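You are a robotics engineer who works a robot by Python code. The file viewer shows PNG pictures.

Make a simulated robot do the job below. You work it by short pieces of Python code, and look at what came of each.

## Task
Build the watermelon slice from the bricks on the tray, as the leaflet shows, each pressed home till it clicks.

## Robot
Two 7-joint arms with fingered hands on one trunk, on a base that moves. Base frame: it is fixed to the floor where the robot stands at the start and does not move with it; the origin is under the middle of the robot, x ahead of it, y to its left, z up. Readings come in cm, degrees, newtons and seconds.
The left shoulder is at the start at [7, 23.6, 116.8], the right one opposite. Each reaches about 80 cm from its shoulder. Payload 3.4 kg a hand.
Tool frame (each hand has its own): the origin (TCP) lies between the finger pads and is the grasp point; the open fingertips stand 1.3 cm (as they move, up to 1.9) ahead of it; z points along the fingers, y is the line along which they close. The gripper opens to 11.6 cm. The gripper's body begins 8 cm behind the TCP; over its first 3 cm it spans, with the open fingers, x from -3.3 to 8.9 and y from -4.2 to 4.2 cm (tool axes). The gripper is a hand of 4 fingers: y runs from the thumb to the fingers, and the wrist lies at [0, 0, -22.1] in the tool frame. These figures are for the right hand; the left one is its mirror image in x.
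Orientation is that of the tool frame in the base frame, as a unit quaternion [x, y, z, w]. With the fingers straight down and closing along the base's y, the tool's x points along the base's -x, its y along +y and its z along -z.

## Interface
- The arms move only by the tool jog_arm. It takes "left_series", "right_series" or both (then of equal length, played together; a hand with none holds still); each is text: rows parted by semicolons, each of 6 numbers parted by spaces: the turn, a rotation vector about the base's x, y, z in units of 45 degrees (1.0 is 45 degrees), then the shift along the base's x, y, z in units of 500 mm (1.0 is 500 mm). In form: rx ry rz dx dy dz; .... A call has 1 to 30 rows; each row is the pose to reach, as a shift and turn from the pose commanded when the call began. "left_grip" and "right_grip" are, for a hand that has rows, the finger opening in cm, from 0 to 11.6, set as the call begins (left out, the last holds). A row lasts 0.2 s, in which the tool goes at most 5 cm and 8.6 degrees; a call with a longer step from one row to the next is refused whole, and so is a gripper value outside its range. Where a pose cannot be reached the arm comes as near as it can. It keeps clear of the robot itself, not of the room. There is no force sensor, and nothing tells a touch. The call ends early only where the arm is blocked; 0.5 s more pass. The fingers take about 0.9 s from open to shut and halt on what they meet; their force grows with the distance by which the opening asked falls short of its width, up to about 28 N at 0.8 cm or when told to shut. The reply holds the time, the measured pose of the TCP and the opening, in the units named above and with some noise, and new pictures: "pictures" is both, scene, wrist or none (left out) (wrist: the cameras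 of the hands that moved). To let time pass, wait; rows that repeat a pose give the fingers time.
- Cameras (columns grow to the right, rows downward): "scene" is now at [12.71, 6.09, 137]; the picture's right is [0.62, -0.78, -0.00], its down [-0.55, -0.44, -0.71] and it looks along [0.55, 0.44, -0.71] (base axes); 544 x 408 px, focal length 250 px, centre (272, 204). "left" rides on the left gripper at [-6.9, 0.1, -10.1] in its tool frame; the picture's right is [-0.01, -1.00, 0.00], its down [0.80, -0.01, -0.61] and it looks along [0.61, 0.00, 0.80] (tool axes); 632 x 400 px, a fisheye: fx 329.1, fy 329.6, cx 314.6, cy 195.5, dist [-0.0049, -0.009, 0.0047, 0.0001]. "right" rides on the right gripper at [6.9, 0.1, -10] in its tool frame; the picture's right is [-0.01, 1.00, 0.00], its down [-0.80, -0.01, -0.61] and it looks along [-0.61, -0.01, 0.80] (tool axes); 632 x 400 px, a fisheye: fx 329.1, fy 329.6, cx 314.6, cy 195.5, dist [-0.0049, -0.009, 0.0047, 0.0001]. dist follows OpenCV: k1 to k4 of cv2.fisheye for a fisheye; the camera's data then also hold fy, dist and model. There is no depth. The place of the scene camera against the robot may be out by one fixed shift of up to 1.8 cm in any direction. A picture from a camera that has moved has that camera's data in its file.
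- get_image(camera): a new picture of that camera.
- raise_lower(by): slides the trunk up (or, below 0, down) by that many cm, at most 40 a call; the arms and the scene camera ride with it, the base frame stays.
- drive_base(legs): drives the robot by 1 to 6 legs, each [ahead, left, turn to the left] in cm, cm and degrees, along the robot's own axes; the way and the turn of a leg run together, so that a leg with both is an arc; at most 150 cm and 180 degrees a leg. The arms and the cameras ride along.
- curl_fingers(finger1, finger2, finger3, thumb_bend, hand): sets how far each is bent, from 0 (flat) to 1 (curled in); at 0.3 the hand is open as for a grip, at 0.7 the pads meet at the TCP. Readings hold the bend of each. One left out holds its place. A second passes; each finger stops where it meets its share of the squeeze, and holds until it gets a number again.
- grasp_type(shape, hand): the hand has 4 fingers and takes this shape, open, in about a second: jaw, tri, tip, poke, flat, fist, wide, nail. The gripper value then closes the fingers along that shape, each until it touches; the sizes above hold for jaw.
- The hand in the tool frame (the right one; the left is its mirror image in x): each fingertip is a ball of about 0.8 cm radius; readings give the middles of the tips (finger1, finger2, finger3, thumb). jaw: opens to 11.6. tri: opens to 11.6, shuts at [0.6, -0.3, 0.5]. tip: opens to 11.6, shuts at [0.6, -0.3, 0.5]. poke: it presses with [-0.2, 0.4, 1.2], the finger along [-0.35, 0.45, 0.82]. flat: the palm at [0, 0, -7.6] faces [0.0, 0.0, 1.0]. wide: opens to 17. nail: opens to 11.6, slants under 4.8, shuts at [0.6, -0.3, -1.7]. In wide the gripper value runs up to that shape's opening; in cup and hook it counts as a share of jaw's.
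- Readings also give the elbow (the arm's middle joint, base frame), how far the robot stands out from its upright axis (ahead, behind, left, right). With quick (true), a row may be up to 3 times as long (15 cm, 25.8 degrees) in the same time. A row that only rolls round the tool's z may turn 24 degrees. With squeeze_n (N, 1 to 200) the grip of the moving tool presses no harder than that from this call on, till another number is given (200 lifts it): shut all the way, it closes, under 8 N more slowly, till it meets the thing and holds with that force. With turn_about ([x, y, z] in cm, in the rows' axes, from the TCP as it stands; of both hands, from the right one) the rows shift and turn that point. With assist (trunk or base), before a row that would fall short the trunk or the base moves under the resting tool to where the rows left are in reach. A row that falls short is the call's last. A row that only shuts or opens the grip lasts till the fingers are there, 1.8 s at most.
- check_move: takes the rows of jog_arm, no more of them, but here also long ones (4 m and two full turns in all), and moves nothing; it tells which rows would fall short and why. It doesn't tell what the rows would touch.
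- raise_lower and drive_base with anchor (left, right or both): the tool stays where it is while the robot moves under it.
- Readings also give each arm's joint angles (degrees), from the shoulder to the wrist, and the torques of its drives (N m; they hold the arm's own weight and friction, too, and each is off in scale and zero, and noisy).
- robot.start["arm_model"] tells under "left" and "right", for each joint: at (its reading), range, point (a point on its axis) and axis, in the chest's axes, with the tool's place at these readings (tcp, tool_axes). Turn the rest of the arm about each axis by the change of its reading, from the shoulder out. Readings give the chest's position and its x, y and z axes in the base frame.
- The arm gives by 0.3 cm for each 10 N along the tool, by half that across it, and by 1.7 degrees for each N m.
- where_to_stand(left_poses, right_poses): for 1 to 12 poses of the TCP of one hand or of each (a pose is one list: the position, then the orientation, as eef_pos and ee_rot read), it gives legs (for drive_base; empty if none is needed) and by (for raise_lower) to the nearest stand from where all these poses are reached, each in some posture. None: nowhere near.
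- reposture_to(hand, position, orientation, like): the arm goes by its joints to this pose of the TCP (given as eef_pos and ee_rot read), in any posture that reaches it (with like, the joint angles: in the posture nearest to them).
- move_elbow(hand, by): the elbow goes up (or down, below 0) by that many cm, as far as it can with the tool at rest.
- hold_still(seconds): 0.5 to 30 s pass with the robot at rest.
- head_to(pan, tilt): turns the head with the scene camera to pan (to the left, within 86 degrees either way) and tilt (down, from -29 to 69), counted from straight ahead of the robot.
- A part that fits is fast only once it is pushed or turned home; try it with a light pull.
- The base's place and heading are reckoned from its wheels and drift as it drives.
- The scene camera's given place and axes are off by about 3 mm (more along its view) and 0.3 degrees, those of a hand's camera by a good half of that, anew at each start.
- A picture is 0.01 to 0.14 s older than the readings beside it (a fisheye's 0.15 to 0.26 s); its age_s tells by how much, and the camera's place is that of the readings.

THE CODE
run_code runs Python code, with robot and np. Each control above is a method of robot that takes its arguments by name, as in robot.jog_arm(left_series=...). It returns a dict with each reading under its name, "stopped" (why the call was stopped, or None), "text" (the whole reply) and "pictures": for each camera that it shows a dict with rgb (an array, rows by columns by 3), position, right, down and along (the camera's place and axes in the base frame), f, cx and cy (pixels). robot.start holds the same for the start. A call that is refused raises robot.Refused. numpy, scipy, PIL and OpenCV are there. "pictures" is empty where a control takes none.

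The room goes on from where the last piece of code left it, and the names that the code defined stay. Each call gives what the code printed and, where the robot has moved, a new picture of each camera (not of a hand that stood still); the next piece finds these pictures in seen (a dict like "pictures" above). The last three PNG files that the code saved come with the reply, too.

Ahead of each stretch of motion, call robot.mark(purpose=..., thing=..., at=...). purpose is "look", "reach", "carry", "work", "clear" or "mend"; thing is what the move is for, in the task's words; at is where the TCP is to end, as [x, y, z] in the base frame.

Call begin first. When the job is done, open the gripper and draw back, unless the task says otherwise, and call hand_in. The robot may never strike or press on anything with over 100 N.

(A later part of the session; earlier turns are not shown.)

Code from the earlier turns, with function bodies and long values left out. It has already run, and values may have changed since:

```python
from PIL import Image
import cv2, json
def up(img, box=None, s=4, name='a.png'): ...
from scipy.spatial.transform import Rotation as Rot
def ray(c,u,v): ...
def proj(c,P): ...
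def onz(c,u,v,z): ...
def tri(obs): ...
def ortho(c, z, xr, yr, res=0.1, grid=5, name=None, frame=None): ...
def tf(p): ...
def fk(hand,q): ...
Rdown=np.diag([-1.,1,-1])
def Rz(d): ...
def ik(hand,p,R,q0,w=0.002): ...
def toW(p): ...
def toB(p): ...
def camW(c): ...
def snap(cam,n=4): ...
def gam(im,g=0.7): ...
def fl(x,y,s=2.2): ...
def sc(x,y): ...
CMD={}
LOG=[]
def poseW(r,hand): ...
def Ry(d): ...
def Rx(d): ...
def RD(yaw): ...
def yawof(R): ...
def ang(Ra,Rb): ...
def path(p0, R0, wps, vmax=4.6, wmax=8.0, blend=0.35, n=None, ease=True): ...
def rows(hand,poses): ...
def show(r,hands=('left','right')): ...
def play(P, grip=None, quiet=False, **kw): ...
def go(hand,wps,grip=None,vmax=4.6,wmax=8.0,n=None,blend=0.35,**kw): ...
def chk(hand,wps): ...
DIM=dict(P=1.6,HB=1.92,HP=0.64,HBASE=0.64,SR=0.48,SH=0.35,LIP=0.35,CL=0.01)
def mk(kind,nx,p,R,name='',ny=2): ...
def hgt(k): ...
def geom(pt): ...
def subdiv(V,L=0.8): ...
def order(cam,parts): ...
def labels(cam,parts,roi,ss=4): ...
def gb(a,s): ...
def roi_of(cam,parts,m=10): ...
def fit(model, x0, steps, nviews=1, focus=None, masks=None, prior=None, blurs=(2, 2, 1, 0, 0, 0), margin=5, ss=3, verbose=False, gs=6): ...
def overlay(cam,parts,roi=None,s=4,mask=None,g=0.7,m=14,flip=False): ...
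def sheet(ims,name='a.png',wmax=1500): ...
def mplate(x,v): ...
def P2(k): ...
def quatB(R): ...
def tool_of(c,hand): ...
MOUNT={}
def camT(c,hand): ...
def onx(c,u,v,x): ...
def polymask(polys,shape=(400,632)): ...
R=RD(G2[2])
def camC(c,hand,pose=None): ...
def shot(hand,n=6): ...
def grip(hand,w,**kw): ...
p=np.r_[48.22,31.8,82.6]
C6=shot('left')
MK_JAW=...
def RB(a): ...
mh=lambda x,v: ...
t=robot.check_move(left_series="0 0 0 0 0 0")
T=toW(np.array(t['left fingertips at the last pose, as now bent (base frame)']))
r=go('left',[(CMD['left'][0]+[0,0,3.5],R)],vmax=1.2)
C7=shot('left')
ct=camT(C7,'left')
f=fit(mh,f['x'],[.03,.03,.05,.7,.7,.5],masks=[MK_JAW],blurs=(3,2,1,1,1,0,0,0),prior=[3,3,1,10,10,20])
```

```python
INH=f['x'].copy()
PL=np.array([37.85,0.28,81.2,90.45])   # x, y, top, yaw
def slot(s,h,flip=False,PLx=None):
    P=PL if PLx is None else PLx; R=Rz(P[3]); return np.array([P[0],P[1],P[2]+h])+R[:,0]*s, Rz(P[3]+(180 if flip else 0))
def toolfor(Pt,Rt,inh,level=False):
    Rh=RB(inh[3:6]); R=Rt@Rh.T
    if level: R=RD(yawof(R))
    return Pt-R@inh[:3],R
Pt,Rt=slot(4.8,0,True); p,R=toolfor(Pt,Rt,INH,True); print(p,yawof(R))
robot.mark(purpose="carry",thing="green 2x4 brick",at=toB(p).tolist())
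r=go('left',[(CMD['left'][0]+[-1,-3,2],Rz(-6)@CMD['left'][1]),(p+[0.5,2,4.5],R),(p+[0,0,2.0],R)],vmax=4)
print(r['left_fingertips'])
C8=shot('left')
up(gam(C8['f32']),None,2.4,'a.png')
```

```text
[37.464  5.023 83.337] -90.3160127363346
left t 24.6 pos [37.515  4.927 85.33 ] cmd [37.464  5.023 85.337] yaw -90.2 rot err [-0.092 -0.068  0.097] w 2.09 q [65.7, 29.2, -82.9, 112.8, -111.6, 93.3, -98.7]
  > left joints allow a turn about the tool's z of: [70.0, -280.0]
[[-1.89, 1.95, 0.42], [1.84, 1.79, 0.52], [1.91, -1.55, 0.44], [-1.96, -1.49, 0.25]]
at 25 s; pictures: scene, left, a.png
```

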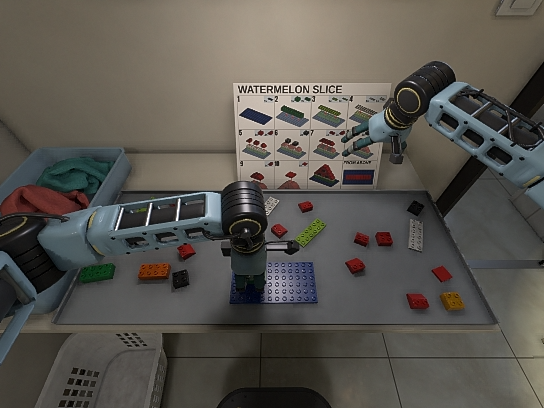

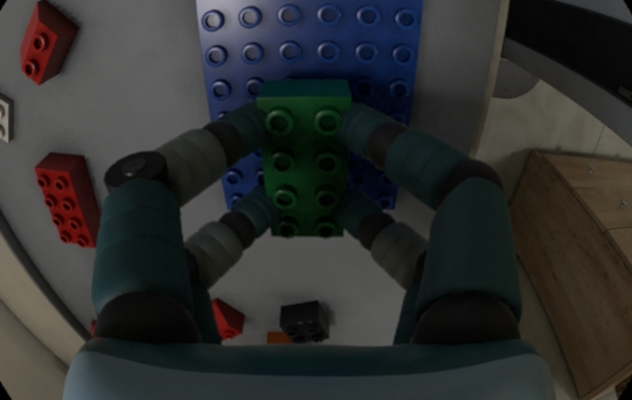

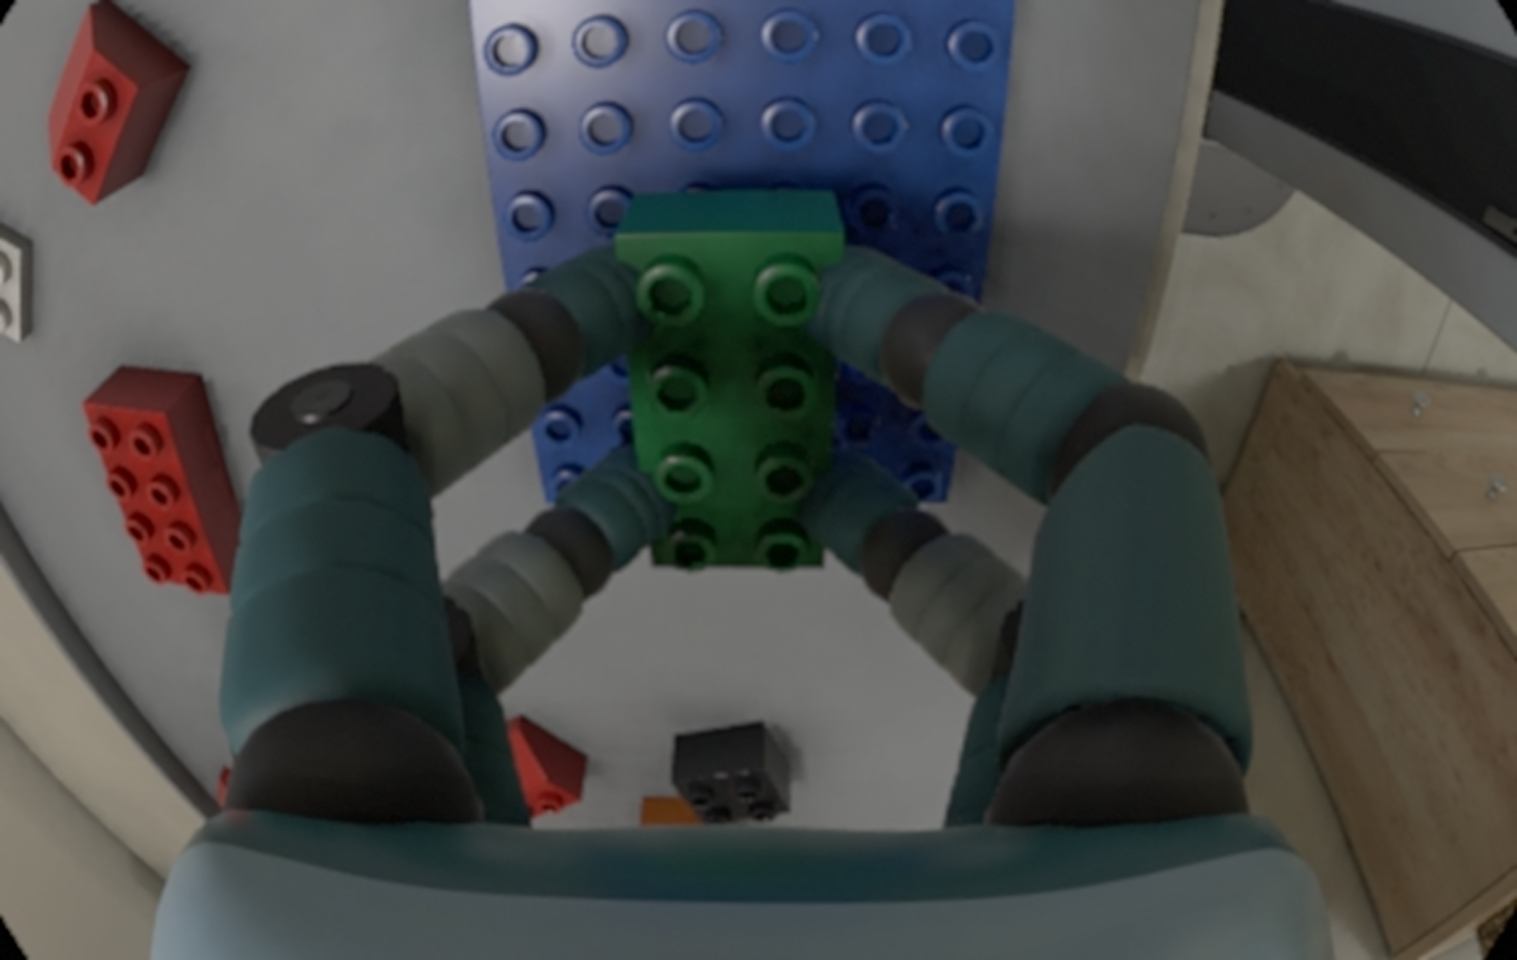

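```python
FM={}
FM['left','jaw']=polymask([[(276,125),(262,99),(245,99),(100,152),(80,400),(230,400),(250,240),(286,215),(272,183),(255,183),(225,200),(185,230),(187,200),(266,152)],[(333,125),(347,99),(372,99),(520,170),(545,400),(390,400),(400,295),(331,212),(346,183),(368,183),(430,245),(430,205),(345,152)],[(0,340),(632,340),(632,400),(0,400)]])
BUILT=[]   # (name, kind, nx, s, h, flip)
def world(x,built=None):
    R=Rot.from_rotvec(np.radians([x[4],x[5],0])).as_matrix()@Rz(x[3]) if len(x)>4 else Rz(x[3]); top=np.array(x[:3])
    o=[dict(mk('base',12,top-R[:,2]*DIM['HBASE'],R,ny=6),lay=0)]
    for nm,kind,nx,s,h,flip in (BUILT if built is None else built):
        o.append(dict(mk(kind,nx,top+R[:,0]*s+R[:,2]*h,R@Rz(180*flip),nm),lay=1+h))
    return o
def held(c,kind,nx,inh):
    p,R=c['tool']; return dict(mk(kind,nx,p+R@inh[:3],R@RB(inh[3:6])),lay=99)
def sil(c,parts,d=2):
    m=(labels(c,parts,(0,0,632,400),1)>0).astype(np.uint8); return cv2.dilate(m,np.ones((2*d+1,2*d+1),np.uint8))
PL6=np.r_[PL,0,0]
hm=sil(C8,[held(C8,'brick',4,INH)],4)|FM['left','jaw']
for lum in (.25,1):
  for pr in (.01,2):
    f=fit(lambda x,v:(C8,world(x)),PL6,[.03,.03,.05,.3,.4,.4],masks=[hm],blurs=(3,2,1,1,0,0,0),prior=[1,1,1,5,pr,pr],lum=lum); print(lum,f['x'],f['sd'],f['rms'])
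fh=fit(lambda x,v:(C8,world(f['x'])+[held(C8,'brick',4,x)]),INH,[.03,.03,.05,.7,.7,.5],focus=[-1],masks=[FM['left','jaw']],blurs=(1,1,0,0,0),prior=[1,1,1,5,5,10]); print(fh['x'],fh['sd'],fh['rms'])
Image.fromarray(overlay(C8,world(f['x'])+[held(C8,'brick',4,fh['x'])],roi=(180,0,440,250),s=5,mask=FM['left','jaw'])).save('a.png')
```

```text
0.25 [37.72   0.232 81.295 90.16   0.     0.   ] [0.005 0.009 0.013 0.073 0.01  0.01 ] [3.7]
0.25 [37.739  0.29  81.262 90.113  0.309  0.868] [0.006 0.008 0.015 0.067 0.182 0.222] [3.7]
1 [37.752  0.323 81.305 90.439 -0.003  0.   ] [0.003 0.004 0.009 0.038 0.01  0.01 ] [8.9]
1 [37.755  0.317 81.338 90.464 -0.565  0.148] [0.003 0.004 0.011 0.044 0.099 0.126] [8.9]
[ 0.02   0.342  2.106 -0.616 -0.15   0.856] [0.01  0.008 0.012 0.209 0.117 0.084] [1.5]
at 25 s; pictures: a.png
```

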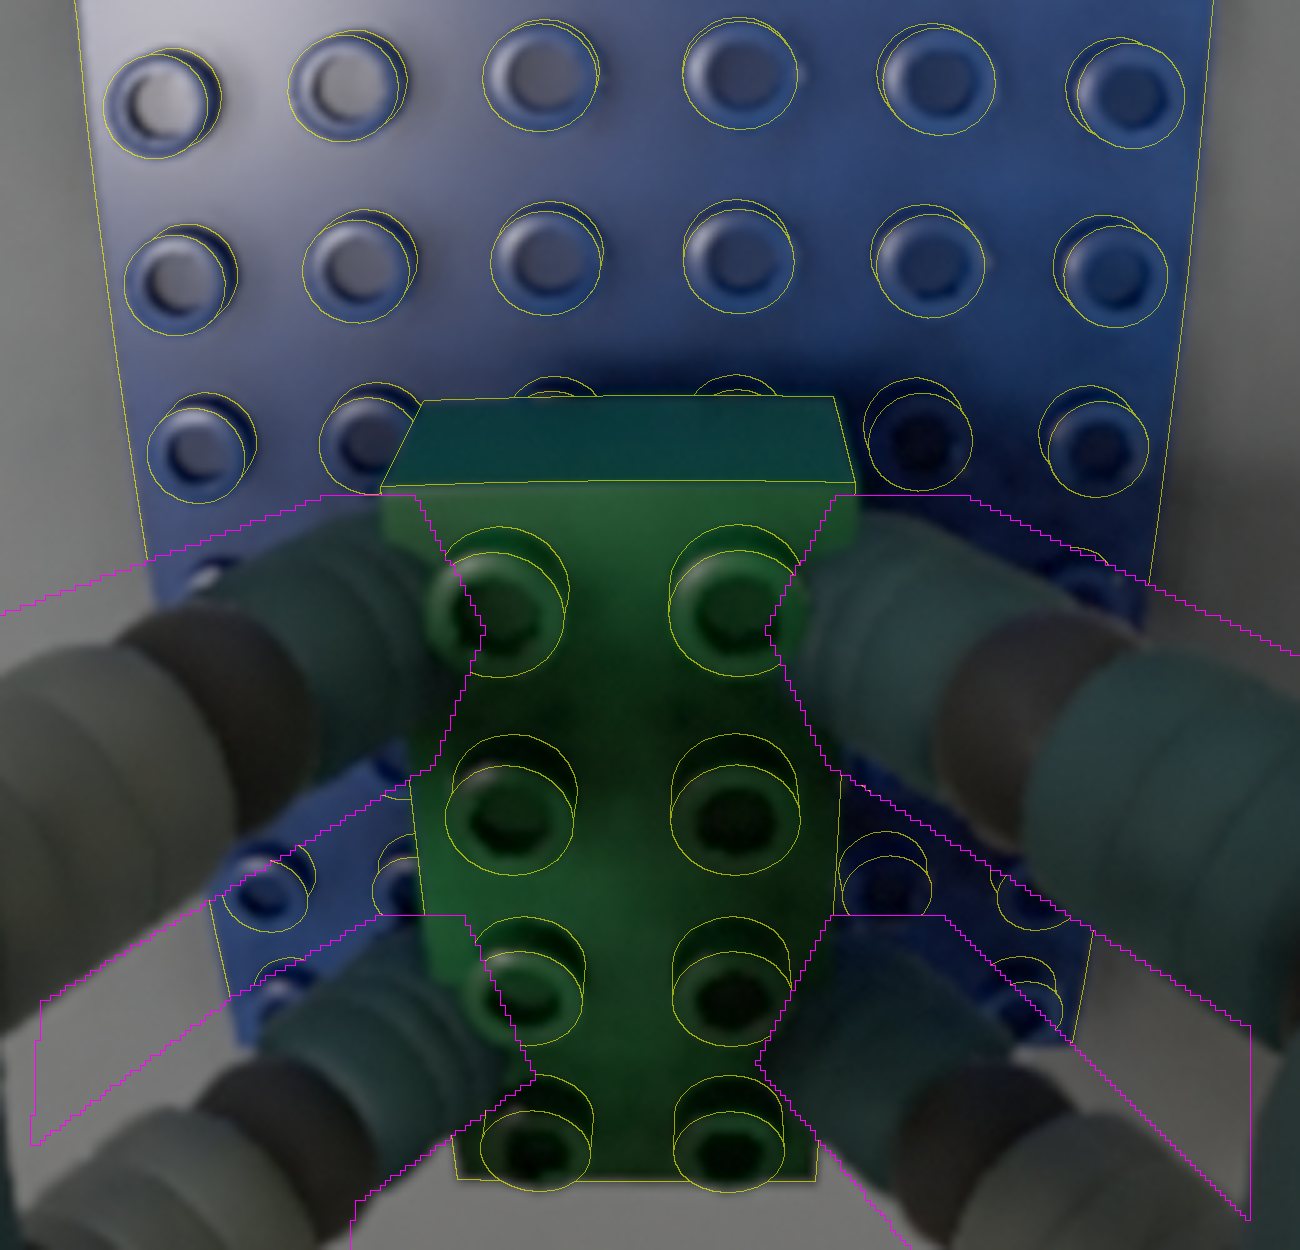

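```python
PL6=np.array([37.752,.323,81.305,90.44,0,0]); INH=fh['x'].copy()
JOB=dict(hand='left',shape='jaw',name='g2',kind='brick',nx=4,s=4.8,h=0,flip=True)
def target(x=None):
    x=PL6 if x is None else x; t=world(x,[('t',JOB['kind'],JOB['nx'],JOB['s'],JOB['h'],JOB['flip'])])[1]; return t['p'],t['R']
def measure(c=None,lumw=1.0,lumh=0.4,coarse=False,name='a.png',s=4,tilt=3,roi=(170,0,460,270),n=6,wide=False):
    global PL6,INH,CAM
    hand=JOB['hand']; c=c or shot(hand,n); CAM=c; fm=FM[hand,JOB['shape']]; k,nx=JOB['kind'],JOB['nx']
    bl=(4,3,2,1,1,0,0,0) if coarse else (1.5,1,0,0,0)
    fh=fit(lambda x,v:(c,world(PL6)+[held(c,k,nx,x)]),INH,[.03,.03,.05,.7,.7,.5],focus=[-1],masks=[fm],blurs=bl,prior=[1,1,1,tilt,tilt,10],lum=lumh); INH=fh['x']
    hm=sil(c,[held(c,k,nx,INH)],3)|fm
    pr=2 if wide else .02
    f=fit(lambda x,v:(c,world(x)),np.r_[PL6[:4],0,0],[.03,.03,.05,.3,.4,.4],masks=[hm],blurs=bl,prior=[1,1,1,5,pr,pr],lum=lumw); PL6=f['x']
    fh=fit(lambda x,v:(c,world(PL6)+[held(c,k,nx,x)]),INH,[.03,.03,.05,.7,.7,.5],focus=[-1],masks=[fm],blurs=(0,0,0),prior=[1,1,1,tilt,tilt,10],lum=lumh); INH=fh['x']
    H=held(c,k,nx,INH); Pt,Rt=target(); Rw=world(PL6)[0]['R']
    e=(H['p']-Pt)@Rw; a=np.degrees(Rot.from_matrix(H['R']@Rt.T).as_rotvec())@Rw
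    print('plate',PL6,f['rms'],'| in hand',INH,fh['rms'],'sd',fh['sd'][:3])
    print('  ERR along %.3f across %.3f height %.3f | roll %.2f pitch %.2f yaw %.2f'%(*e,*a))
    if name: Image.fromarray(overlay(c,world(PL6)+[H],roi=roi,s=s,mask=fm,g=.6)).save(name)
    return e,a
def aim(dz,ds=0,level=True):
    Pt,Rt=target(); p,R=toolfor(Pt+world(PL6)[0]['R'][:,0]*ds,Rt,INH,level); return p+[0,0,dz],R
r=go('left',[aim(0.65)],vmax=1)
measure();
```

```text
left t 25.5 pos [37.346  5.093 84.04 ] cmd [37.373  5.106 84.061] yaw -90.2 rot err [-0.092 -0.068  0.196] w 2.09 q [64.6, 29.6, -84.1, 112.4, -113.2, 91.8, -99.2]
  > left joints allow a turn about the tool's z of: [70.0, -290.0]
plate [37.716  0.197 81.127 90.396 -0.008  0.001] [9.0] | in hand [ 0.021  0.34   2.106 -0.723 -0.082  0.975] [1.9] sd [0.011 0.007 0.013]
  ERR along 0.127 across -0.031 height 0.828 | roll 0.72 pitch 0.07 yaw 0.16
at 25 s; pictures: scene, left, a.png
```

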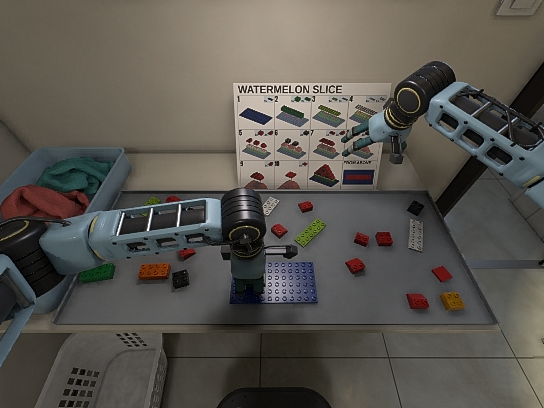

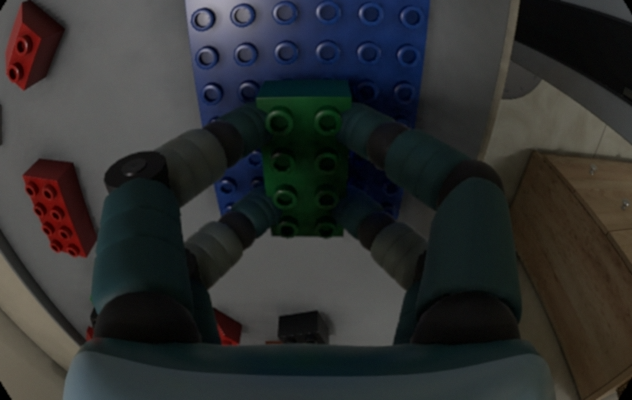

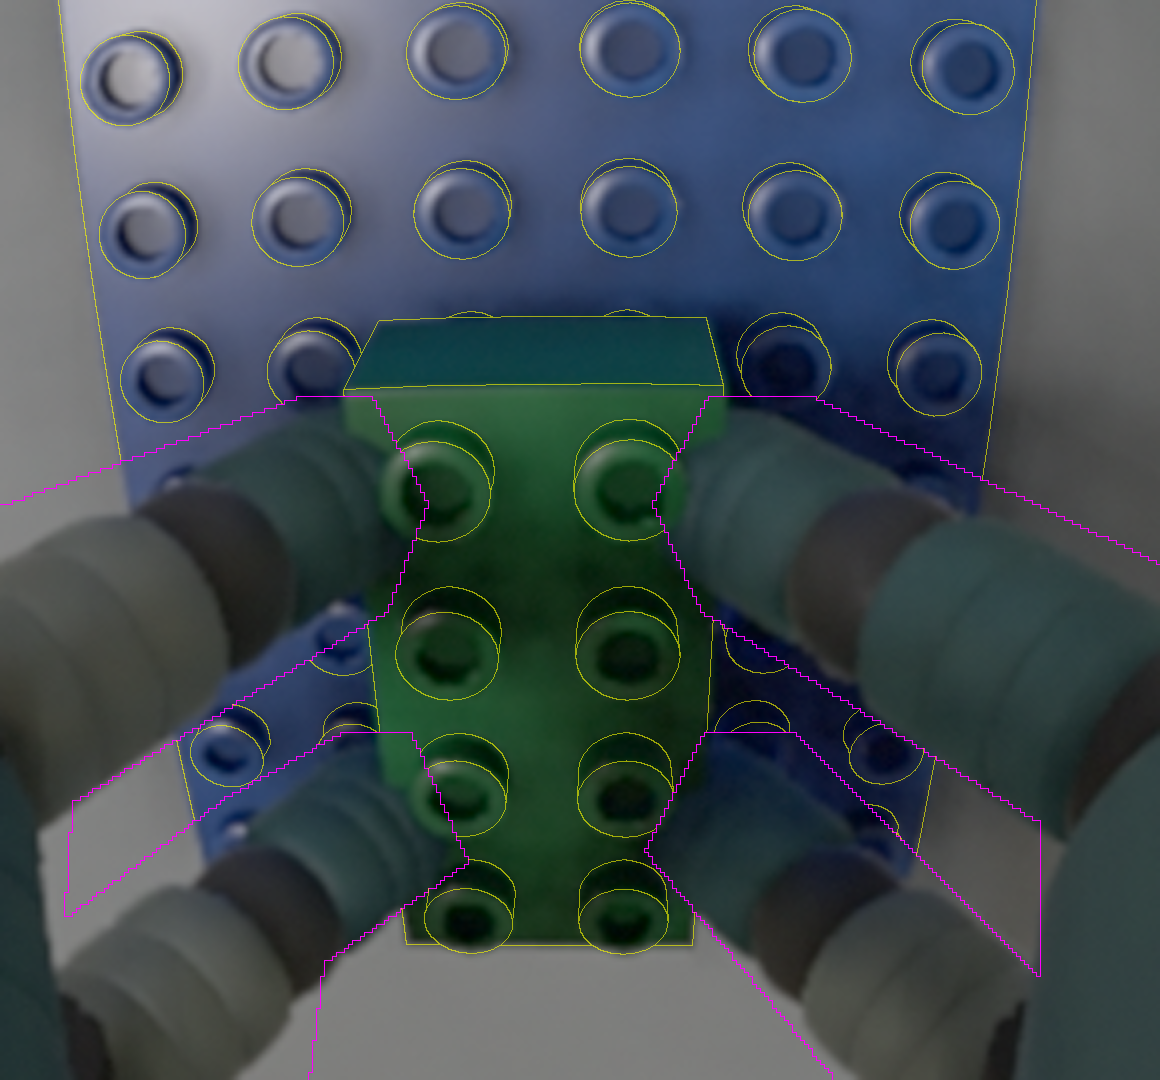

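```python
print(CAM['age_s'])
r=robot.hold_still(seconds=0.5); show(r,['left'])
measure(name=None); print(CAM['age_s'])
```

```text
0.227
left t 26.0 pos [37.33   5.109 84.04 ] cmd [37.373  5.106 84.061] yaw -90.2 rot err [-0.092 -0.068  0.196] w 2.09 q [64.6, 29.7, -84.1, 112.4, -113.2, 91.8, -99.1]
plate [37.776  0.168 81.388 90.361 -0.008  0.003] [9.0] | in hand [ 0.024  0.346  2.109 -0.54  -0.079  0.896] [1.8] sd [0.012 0.007 0.014]
  ERR along 0.159 across 0.027 height 0.565 | roll 0.54 pitch 0.07 yaw 0.12
0.237
at 26 s; pictures: scene
```

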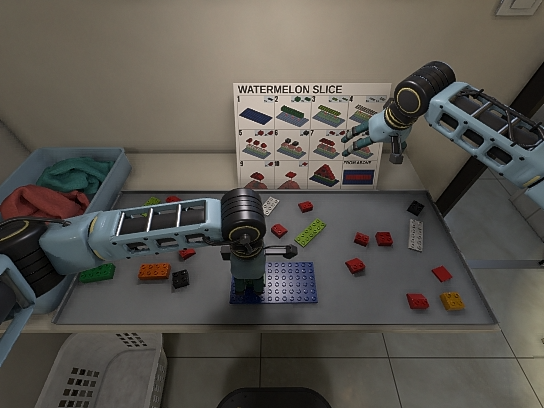

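```python
def go(hand,wps,grip=None,vmax=4.6,wmax=8.0,n=None,blend=0.35,hold=2,**kw):
    P=path(*CMD[hand],wps,vmax,wmax,blend,n); P=P+[P[-1]]*hold
    return play({hand:P},None if grip is None else {hand:grip},**kw)
def seq(hand,poses,hold=2,grip=None,**kw): return play({hand:list(poses)+[poses[-1]]*hold},None if grip is None else {hand:grip},**kw)
def show(r,hands=('left','right')):
    for h in hands:
        p,R=poseW(r,h)
        print(h,'t',r['time_s'],'cmd',CMD[h][0],'yaw %.1f'%yawof(CMD[h][1]),'dev',p-CMD[h][0],np.degrees(Rot.from_matrix(R@CMD[h][1].T).as_rotvec()).round(1),'w',r[h+'_gripper_width'],'\n   q',r[h+'_joint angles'],'tq',r[h+'_joint torques'])
    if r['stopped']: print('STOPPED',r['stopped'])
    known=('time_s','left_','right_','trunk travel','robot x','stands out','chest','head pan','left joints allow','right joints allow')
    for l in r['text'].split('\n'):
        if not l.startswith(known): print('  >',l)
print(LOG[-1]['left_joint torques'])
robot.mark(purpose="work",thing="green 2x4 brick",at=toB(aim(0)[0]).tolist())
r=seq('left',[aim(0.57),aim(0.55),aim(0.35),aim(0.15)])
measure();
```

```text
[10.84, -0.19, 5.38, 1.82, -0.03, -0.2, 0.14]
left t 27.2 cmd [37.4    4.947 83.646] yaw -90.5 dev [-0.033  0.077  0.054] [-0.1 -0.1  0.2] w 2.08 
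   q [64.4, 29.3, -84.4, 111.8, -113.5, 91.5, -99.3] tq [11.02, -0.27, 5.29, 1.37, -0.04, -0.27, 0.16]
plate [37.737  0.127 81.213 90.1   -0.009  0.001] [9.4] | in hand [ 0.01   0.324  2.088 -0.771 -0.157  0.645] [1.9] sd [0.012 0.007 0.014]
  ERR along 0.027 across 0.005 height 0.346 | roll 0.77 pitch 0.14 yaw 0.01
at 27 s; pictures: scene, a.png
```

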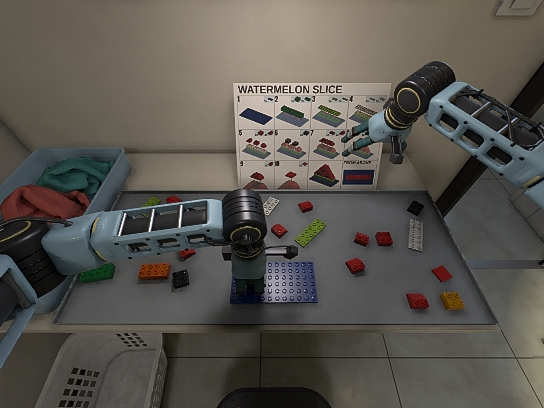

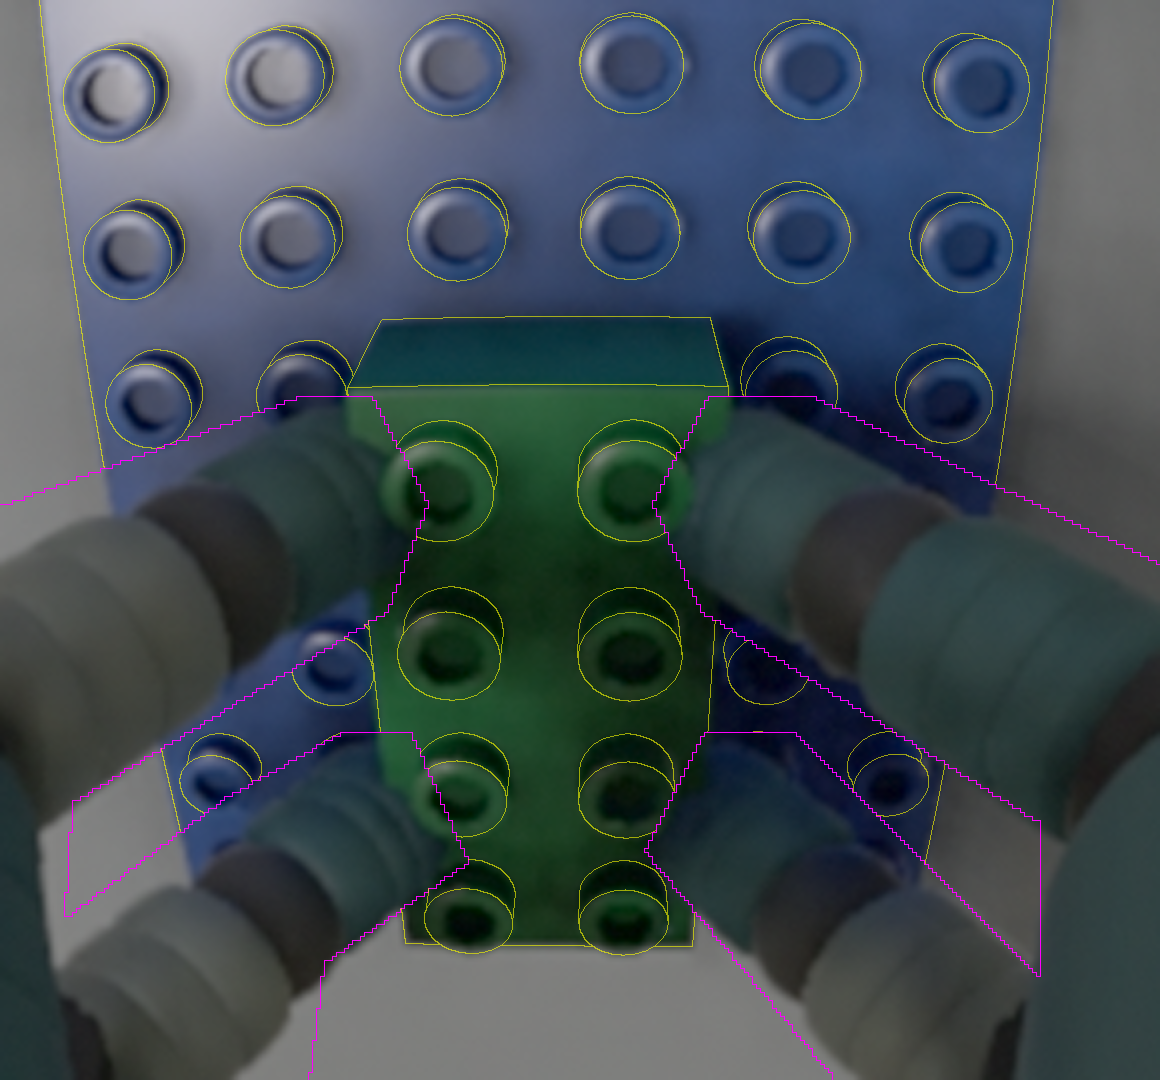

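```python
TQ0=np.mean([l['left_joint torques'] for l in LOG[-3:]],0)
def force(hand,r,tq0):
    q=r[hand+'_joint angles']; p,R,pts_,axs=fk(hand,q); J=np.array([np.cross(a,(p-o)/100) for a,o in zip(axs,pts_)])
    d=np.array(r[hand+'_joint torques'])-tq0
    return -np.linalg.lstsq(J[:6],d[:6],rcond=None)[0], -(J[:4,2]@d[:4])/(J[:4,2]@J[:4,2])
def down(d,step=0.3,hold=2,**kw):
    hand=JOB['hand']; p,R=CMD[hand]; n=max(1,int(np.ceil(abs(d)/step)))
    return seq(hand,[(p-[0,0,d*(i+1)/n],R) for i in range(n)],hold=hold,**kw)
r=down(0.8); print(force('left',r,TQ0),r['left_fingertips'])
measure();
```

```text
left t 28.4 cmd [37.4    4.947 82.846] yaw -90.5 dev [0.    0.015 0.404] [-0.1 -0.1  0.3] w 2.08 
   q [64.0, 29.1, -84.9, 111.3, -114.1, 90.8, -99.4] tq [8.28, -0.57, 2.75, 0.68, 0.18, -0.36, 0.15]
(array([0.23 , 1.783, 9.049]), np.float64(8.324712845379242)) [[-1.89, 1.95, 0.42], [1.84, 1.79, 0.52], [1.91, -1.55, 0.44], [-1.89, -1.45, 0.42]]
plate [37.784  0.161 80.877 90.396 -0.007  0.001] [9.5] | in hand [ 0.051  0.354  1.715 -0.154  0.272  0.753] [1.7] sd [0.009 0.006 0.011]
  ERR along 0.034 across -0.004 height 0.255 | roll 0.15 pitch -0.28 yaw -0.18
at 28 s; pictures: scene, left, a.png
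```

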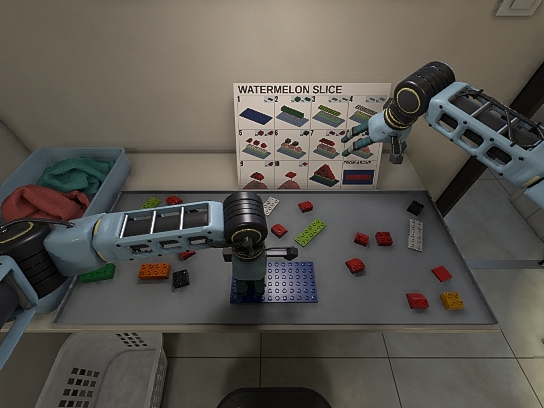

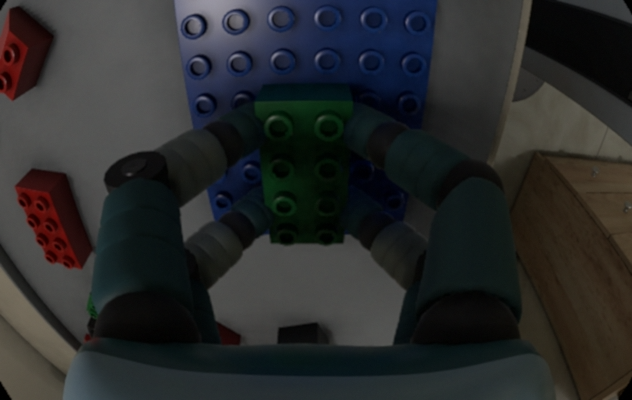

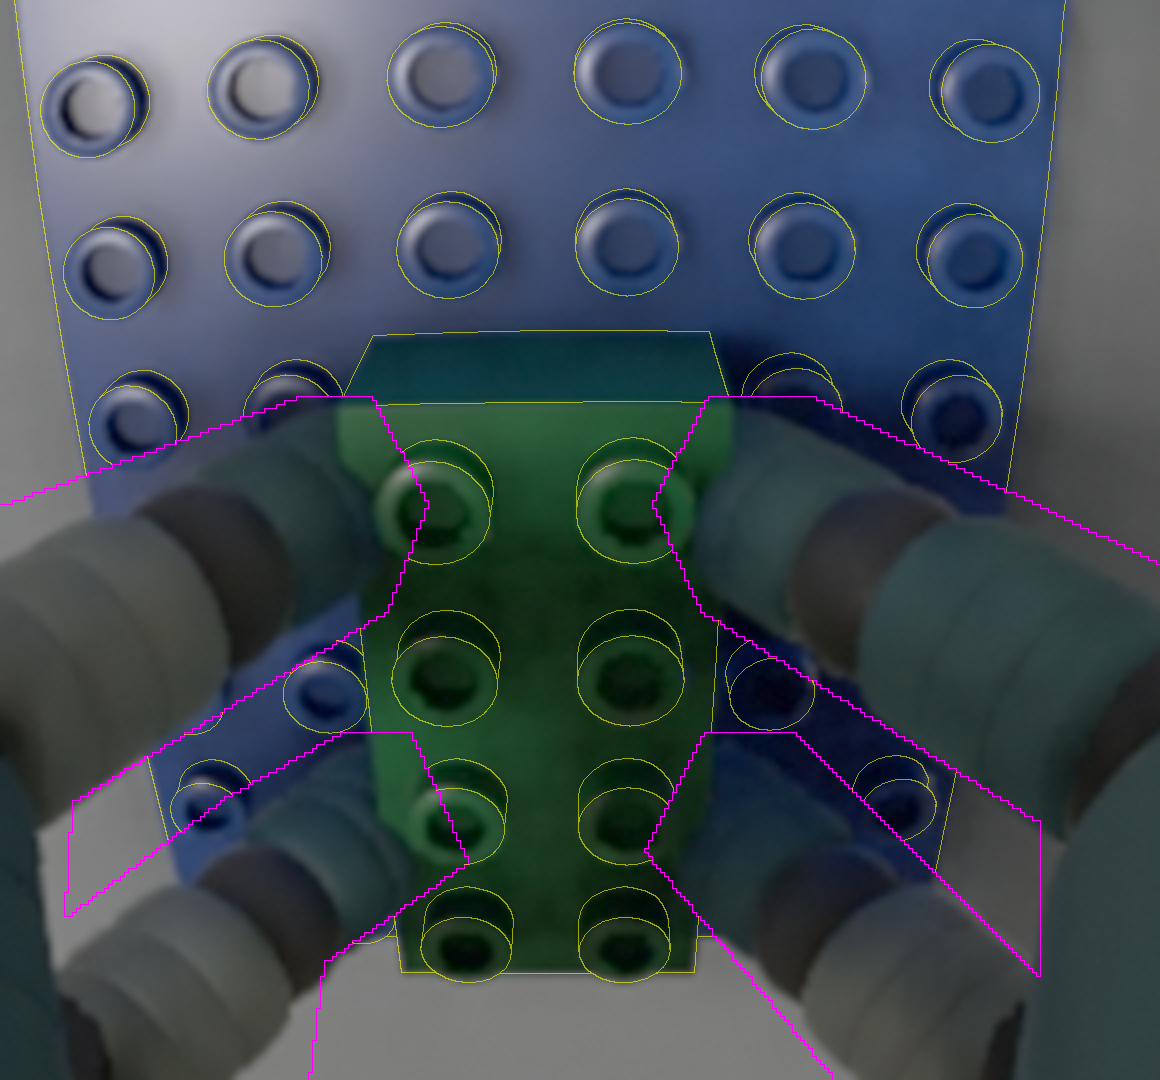

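```python
r=down(0.4); print(force('left',r,TQ0),r['left_fingertips'])
measure();
```

```text
left t 29.3 cmd [37.4    4.947 82.446] yaw -90.5 dev [-0.074 -0.057  0.554] [-0.1 -0.4  0.2] w 2.08 
   q [63.8, 29.2, -85.1, 111.2, -114.5, 90.5, -99.6] tq [7.37, 0.41, 1.87, 0.13, 0.1, -0.34, 0.17]
(array([-0.128,  0.651, 12.113]), np.float64(11.711194443389278)) [[-1.89, 1.95, 0.42], [1.84, 1.79, 0.52], [1.91, -1.55, 0.44], [-1.89, -1.45, 0.42]]
plate [37.797  0.16  80.771 90.446 -0.003  0.009] [10.0] | in hand [0.041 0.358 1.452 0.484 0.233 0.702] [1.8] sd [0.009 0.005 0.01 ]
  ERR along 0.025 across 0.000 height 0.223 | roll -0.50 pitch -0.23 yaw -0.28
at 29 s; pictures: scene, a.png
```

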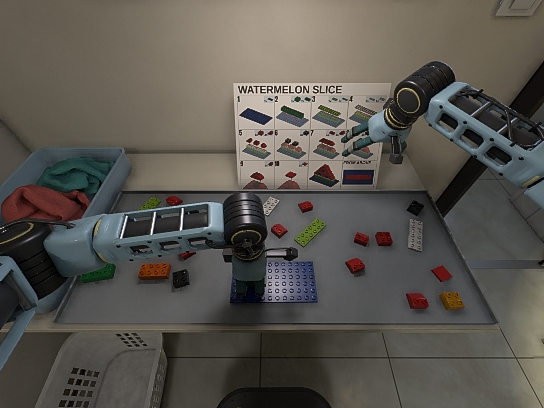

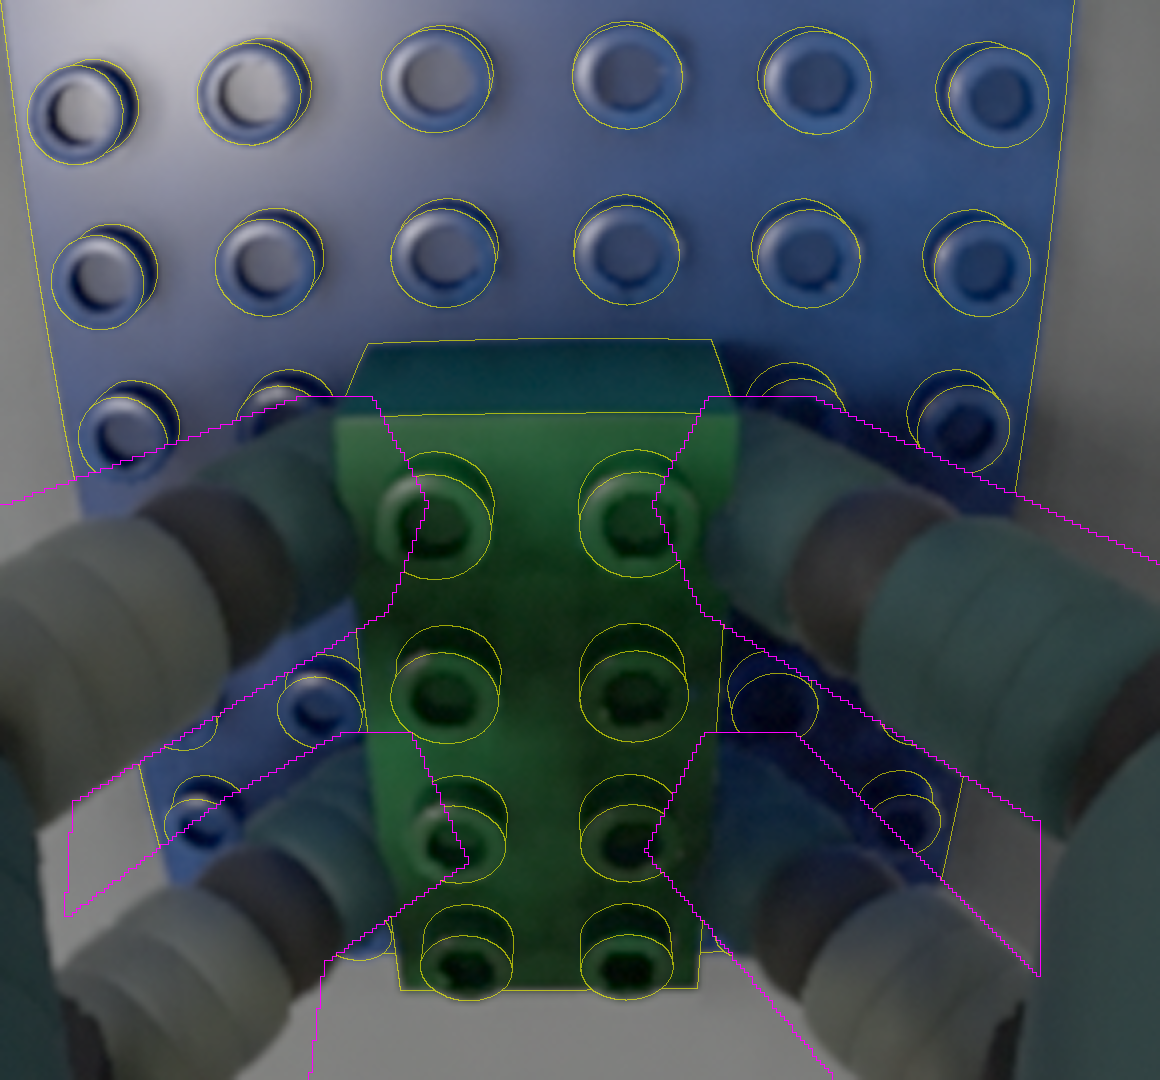

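```python
p,R=CMD['left']
robot.mark(purpose="work",thing="green 2x4 brick",at=toB(p+[0,0,2]).tolist())
r=seq('left',[(p+[0,0,.5],R),(p+[0,0,.75],R),(p+[0,0,.8],R)],hold=0,grip=4.4)
p2=p+R[:,1]*0.24; p2[2]=86.0
r=go('left',[(p2,R)],vmax=1.8,hold=0)
r=grip('left',0); print(r['left_fingertips'])
C9=shot('left')
up(gam(C9['f32'],.6),(150,0,480,300),4,'a.png')
```

```text
left t 30.5 cmd [37.4    4.947 83.246] yaw -90.5 dev [ 0.001 -0.017  0.024] [-0.1 -0.1  0.2] w 4.39 
   q [64.1, 29.2, -84.9, 111.5, -114.0, 90.9, -99.3] tq [11.77, -0.36, 5.88, 1.78, 0.12, -0.03, 0.14]
left t 31.7 cmd [37.64   4.945 86.   ] yaw -90.5 dev [ 0.032  0.018 -0.07 ] [-0.1 -0.1  0.2] w 4.39 
   q [66.5, 29.4, -82.6, 113.0, -110.7, 93.7, -98.8] tq [11.89, -1.13, 5.84, 1.18, 0.13, -0.07, 0.17]
left t 34.0 cmd [37.64   4.945 86.   ] yaw -90.5 dev [-0.004  0.071  0.04 ] [-0.1 -0.1  0.2] w 0.0 
   q [66.5, 29.3, -82.6, 113.0, -110.7, 93.8, -98.7] tq [11.45, -0.7, 5.76, 1.3, 0.08, -0.12, 0.13]
[[-1.87, 0.55, 0.65], [1.9, 0.71, 0.36], [1.88, -0.5, 0.49], [-1.93, -0.4, 0.51]]
at 34 s; pictures: scene, left, a.png
```

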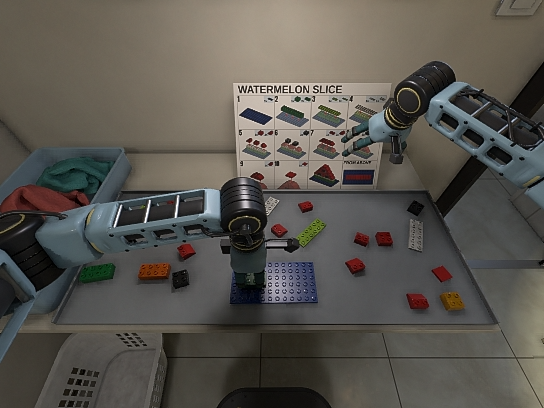

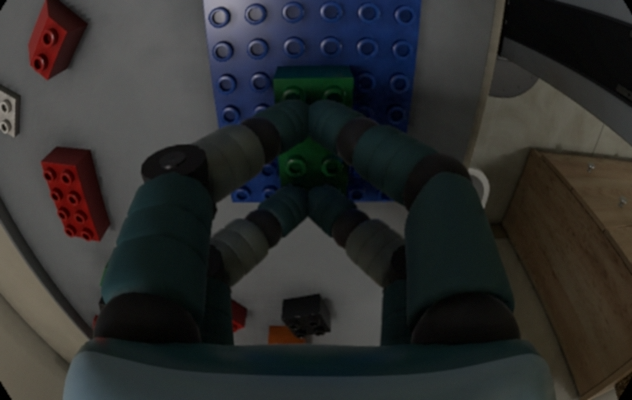

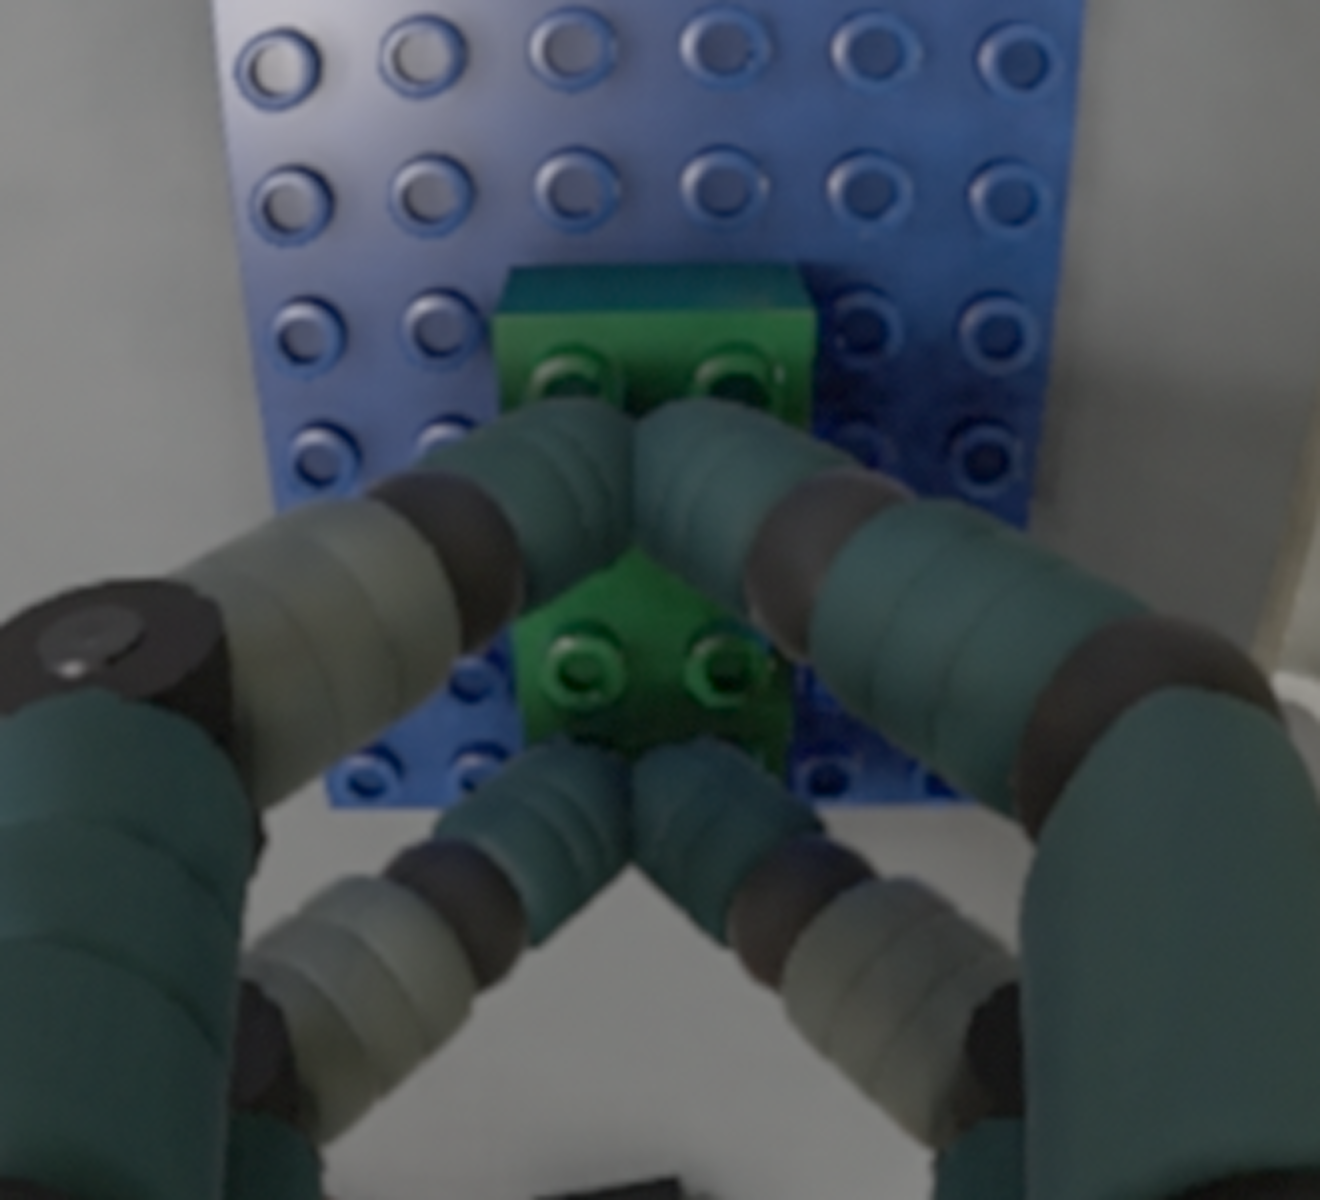

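```python
FM['left','jawshut']=polymask([[(308,100),(290,95),(240,119),(140,160),(90,350),(235,350),(235,285),(308,222),(385,285),(385,350),(530,350),(490,170),(375,113),(326,96)]])
FM['left','jawshut']&=1-polymask([[(309,145),(283,158),(283,180),(335,180),(335,160)]])
FM['left','jawshut'][338:]=1
def seat(c,fm,nm=None,name='a.png',roi=(170,0,460,270),s=4,lum=1.0,full=False,coarse=False,show_=True):
    # height of the newest part above its home, fitted together with the plate
    global PL6
    it=(JOB['name'],JOB['kind'],JOB['nx'],JOB['s'],JOB['h'],JOB['flip']); B=[b for b in BUILT if b[0]!=it[0]]
    def parts(x):
        P=world(np.r_[x[:4],0,0],B+[it]); t=P[-1]; Rw=P[0]['R']
        t['p']=t['p']+[0,0,x[4]]
        if full: t['p']=t['p']+Rw@[x[5],x[6],0]; t['R']=Rw@Rot.from_rotvec(np.radians(x[7:10])).as_matrix()@Rw.T@t['R']
        return P
    n=10 if full else 5
    f=fit(lambda x,v:(c,parts(x)),np.r_[PL6[:4],np.zeros(6)][:n],[.03,.03,.05,.3,.05,.03,.03,.7,.7,.5][:n],masks=[fm],blurs=(4,3,2,1,1,0,0,0) if coarse else (2,1,1,0,0,0),prior=[1,1,1,3,1,.3,.3,5,5,3][:n],lum=lum)
    print('seat: plate',f['x'][:4],'gap %.3f +- %.3f'%(f['x'][4],f['sd'][4]),f['x'][5:],f['rms'])
    if name: Image.fromarray(overlay(c,parts(f['x']),roi=roi,s=s,mask=fm,g=.6)).save(name)
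    return f['x']
PL6[2]=81.3
for lum in (1,.4): x=seat(C9,FM['left','jawshut'],lum=lum); x=seat(C9,FM['left','jawshut'],lum=lum,full=True,name=None)
TQ0=np.mean([l['left_joint torques'] for l in LOG[-2:]],0)
p,R=CMD['left']; p=p-R[:,1]*0.15
r=seq('left',[(np.r_[p[:2],z],R) for z in (85.5,85.1,84.7,84.3,84.0)]); print(force('left',r,TQ0),r['left_fingertips'])
C10=shot('left')
x=seat(C10,FM['left','jawshut'],name='b.png',coarse=True)
```

```text
seat: plate [37.783  0.175 81.337 90.649] gap 0.291 +- 0.024 [] [8.5]
seat: plate [37.786  0.172 81.343 90.595] gap 0.261 +- 0.046 [0.001 0.057 0.541 0.646 0.113] [8.5]
seat: plate [37.777  0.171 81.352 90.613] gap 0.328 +- 0.022 [] [4.0]
seat: plate [37.782  0.167 81.356 90.563] gap 0.663 +- 0.056 [-0.092  0.113  0.277  0.495  0.204] [4.0]
left t 35.7 cmd [37.49   4.946 84.   ] yaw -90.5 dev [-0.278 -0.053  0.76 ] [-0.7 -0.4 -0.2] w 0.18 
   q [65.3, 29.7, -83.7, 112.6, -112.4, 91.6, -99.4] tq [6.94, 1.92, 0.77, -2.69, -1.33, -0.42, 0.24]
(array([-6.229,  0.157, 21.799]), np.float64(17.936728786425864)) [[-1.85, 0.6, 0.31], [1.91, 0.61, 0.36], [1.89, 0.39, -0.33], [-1.93, 0.37, -0.24]]
seat: plate [37.99   0.212 80.568 90.656] gap 0.251 +- 0.024 [] [9.9]
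at 38 s; pictures: scene, left, a.png, b.png
```

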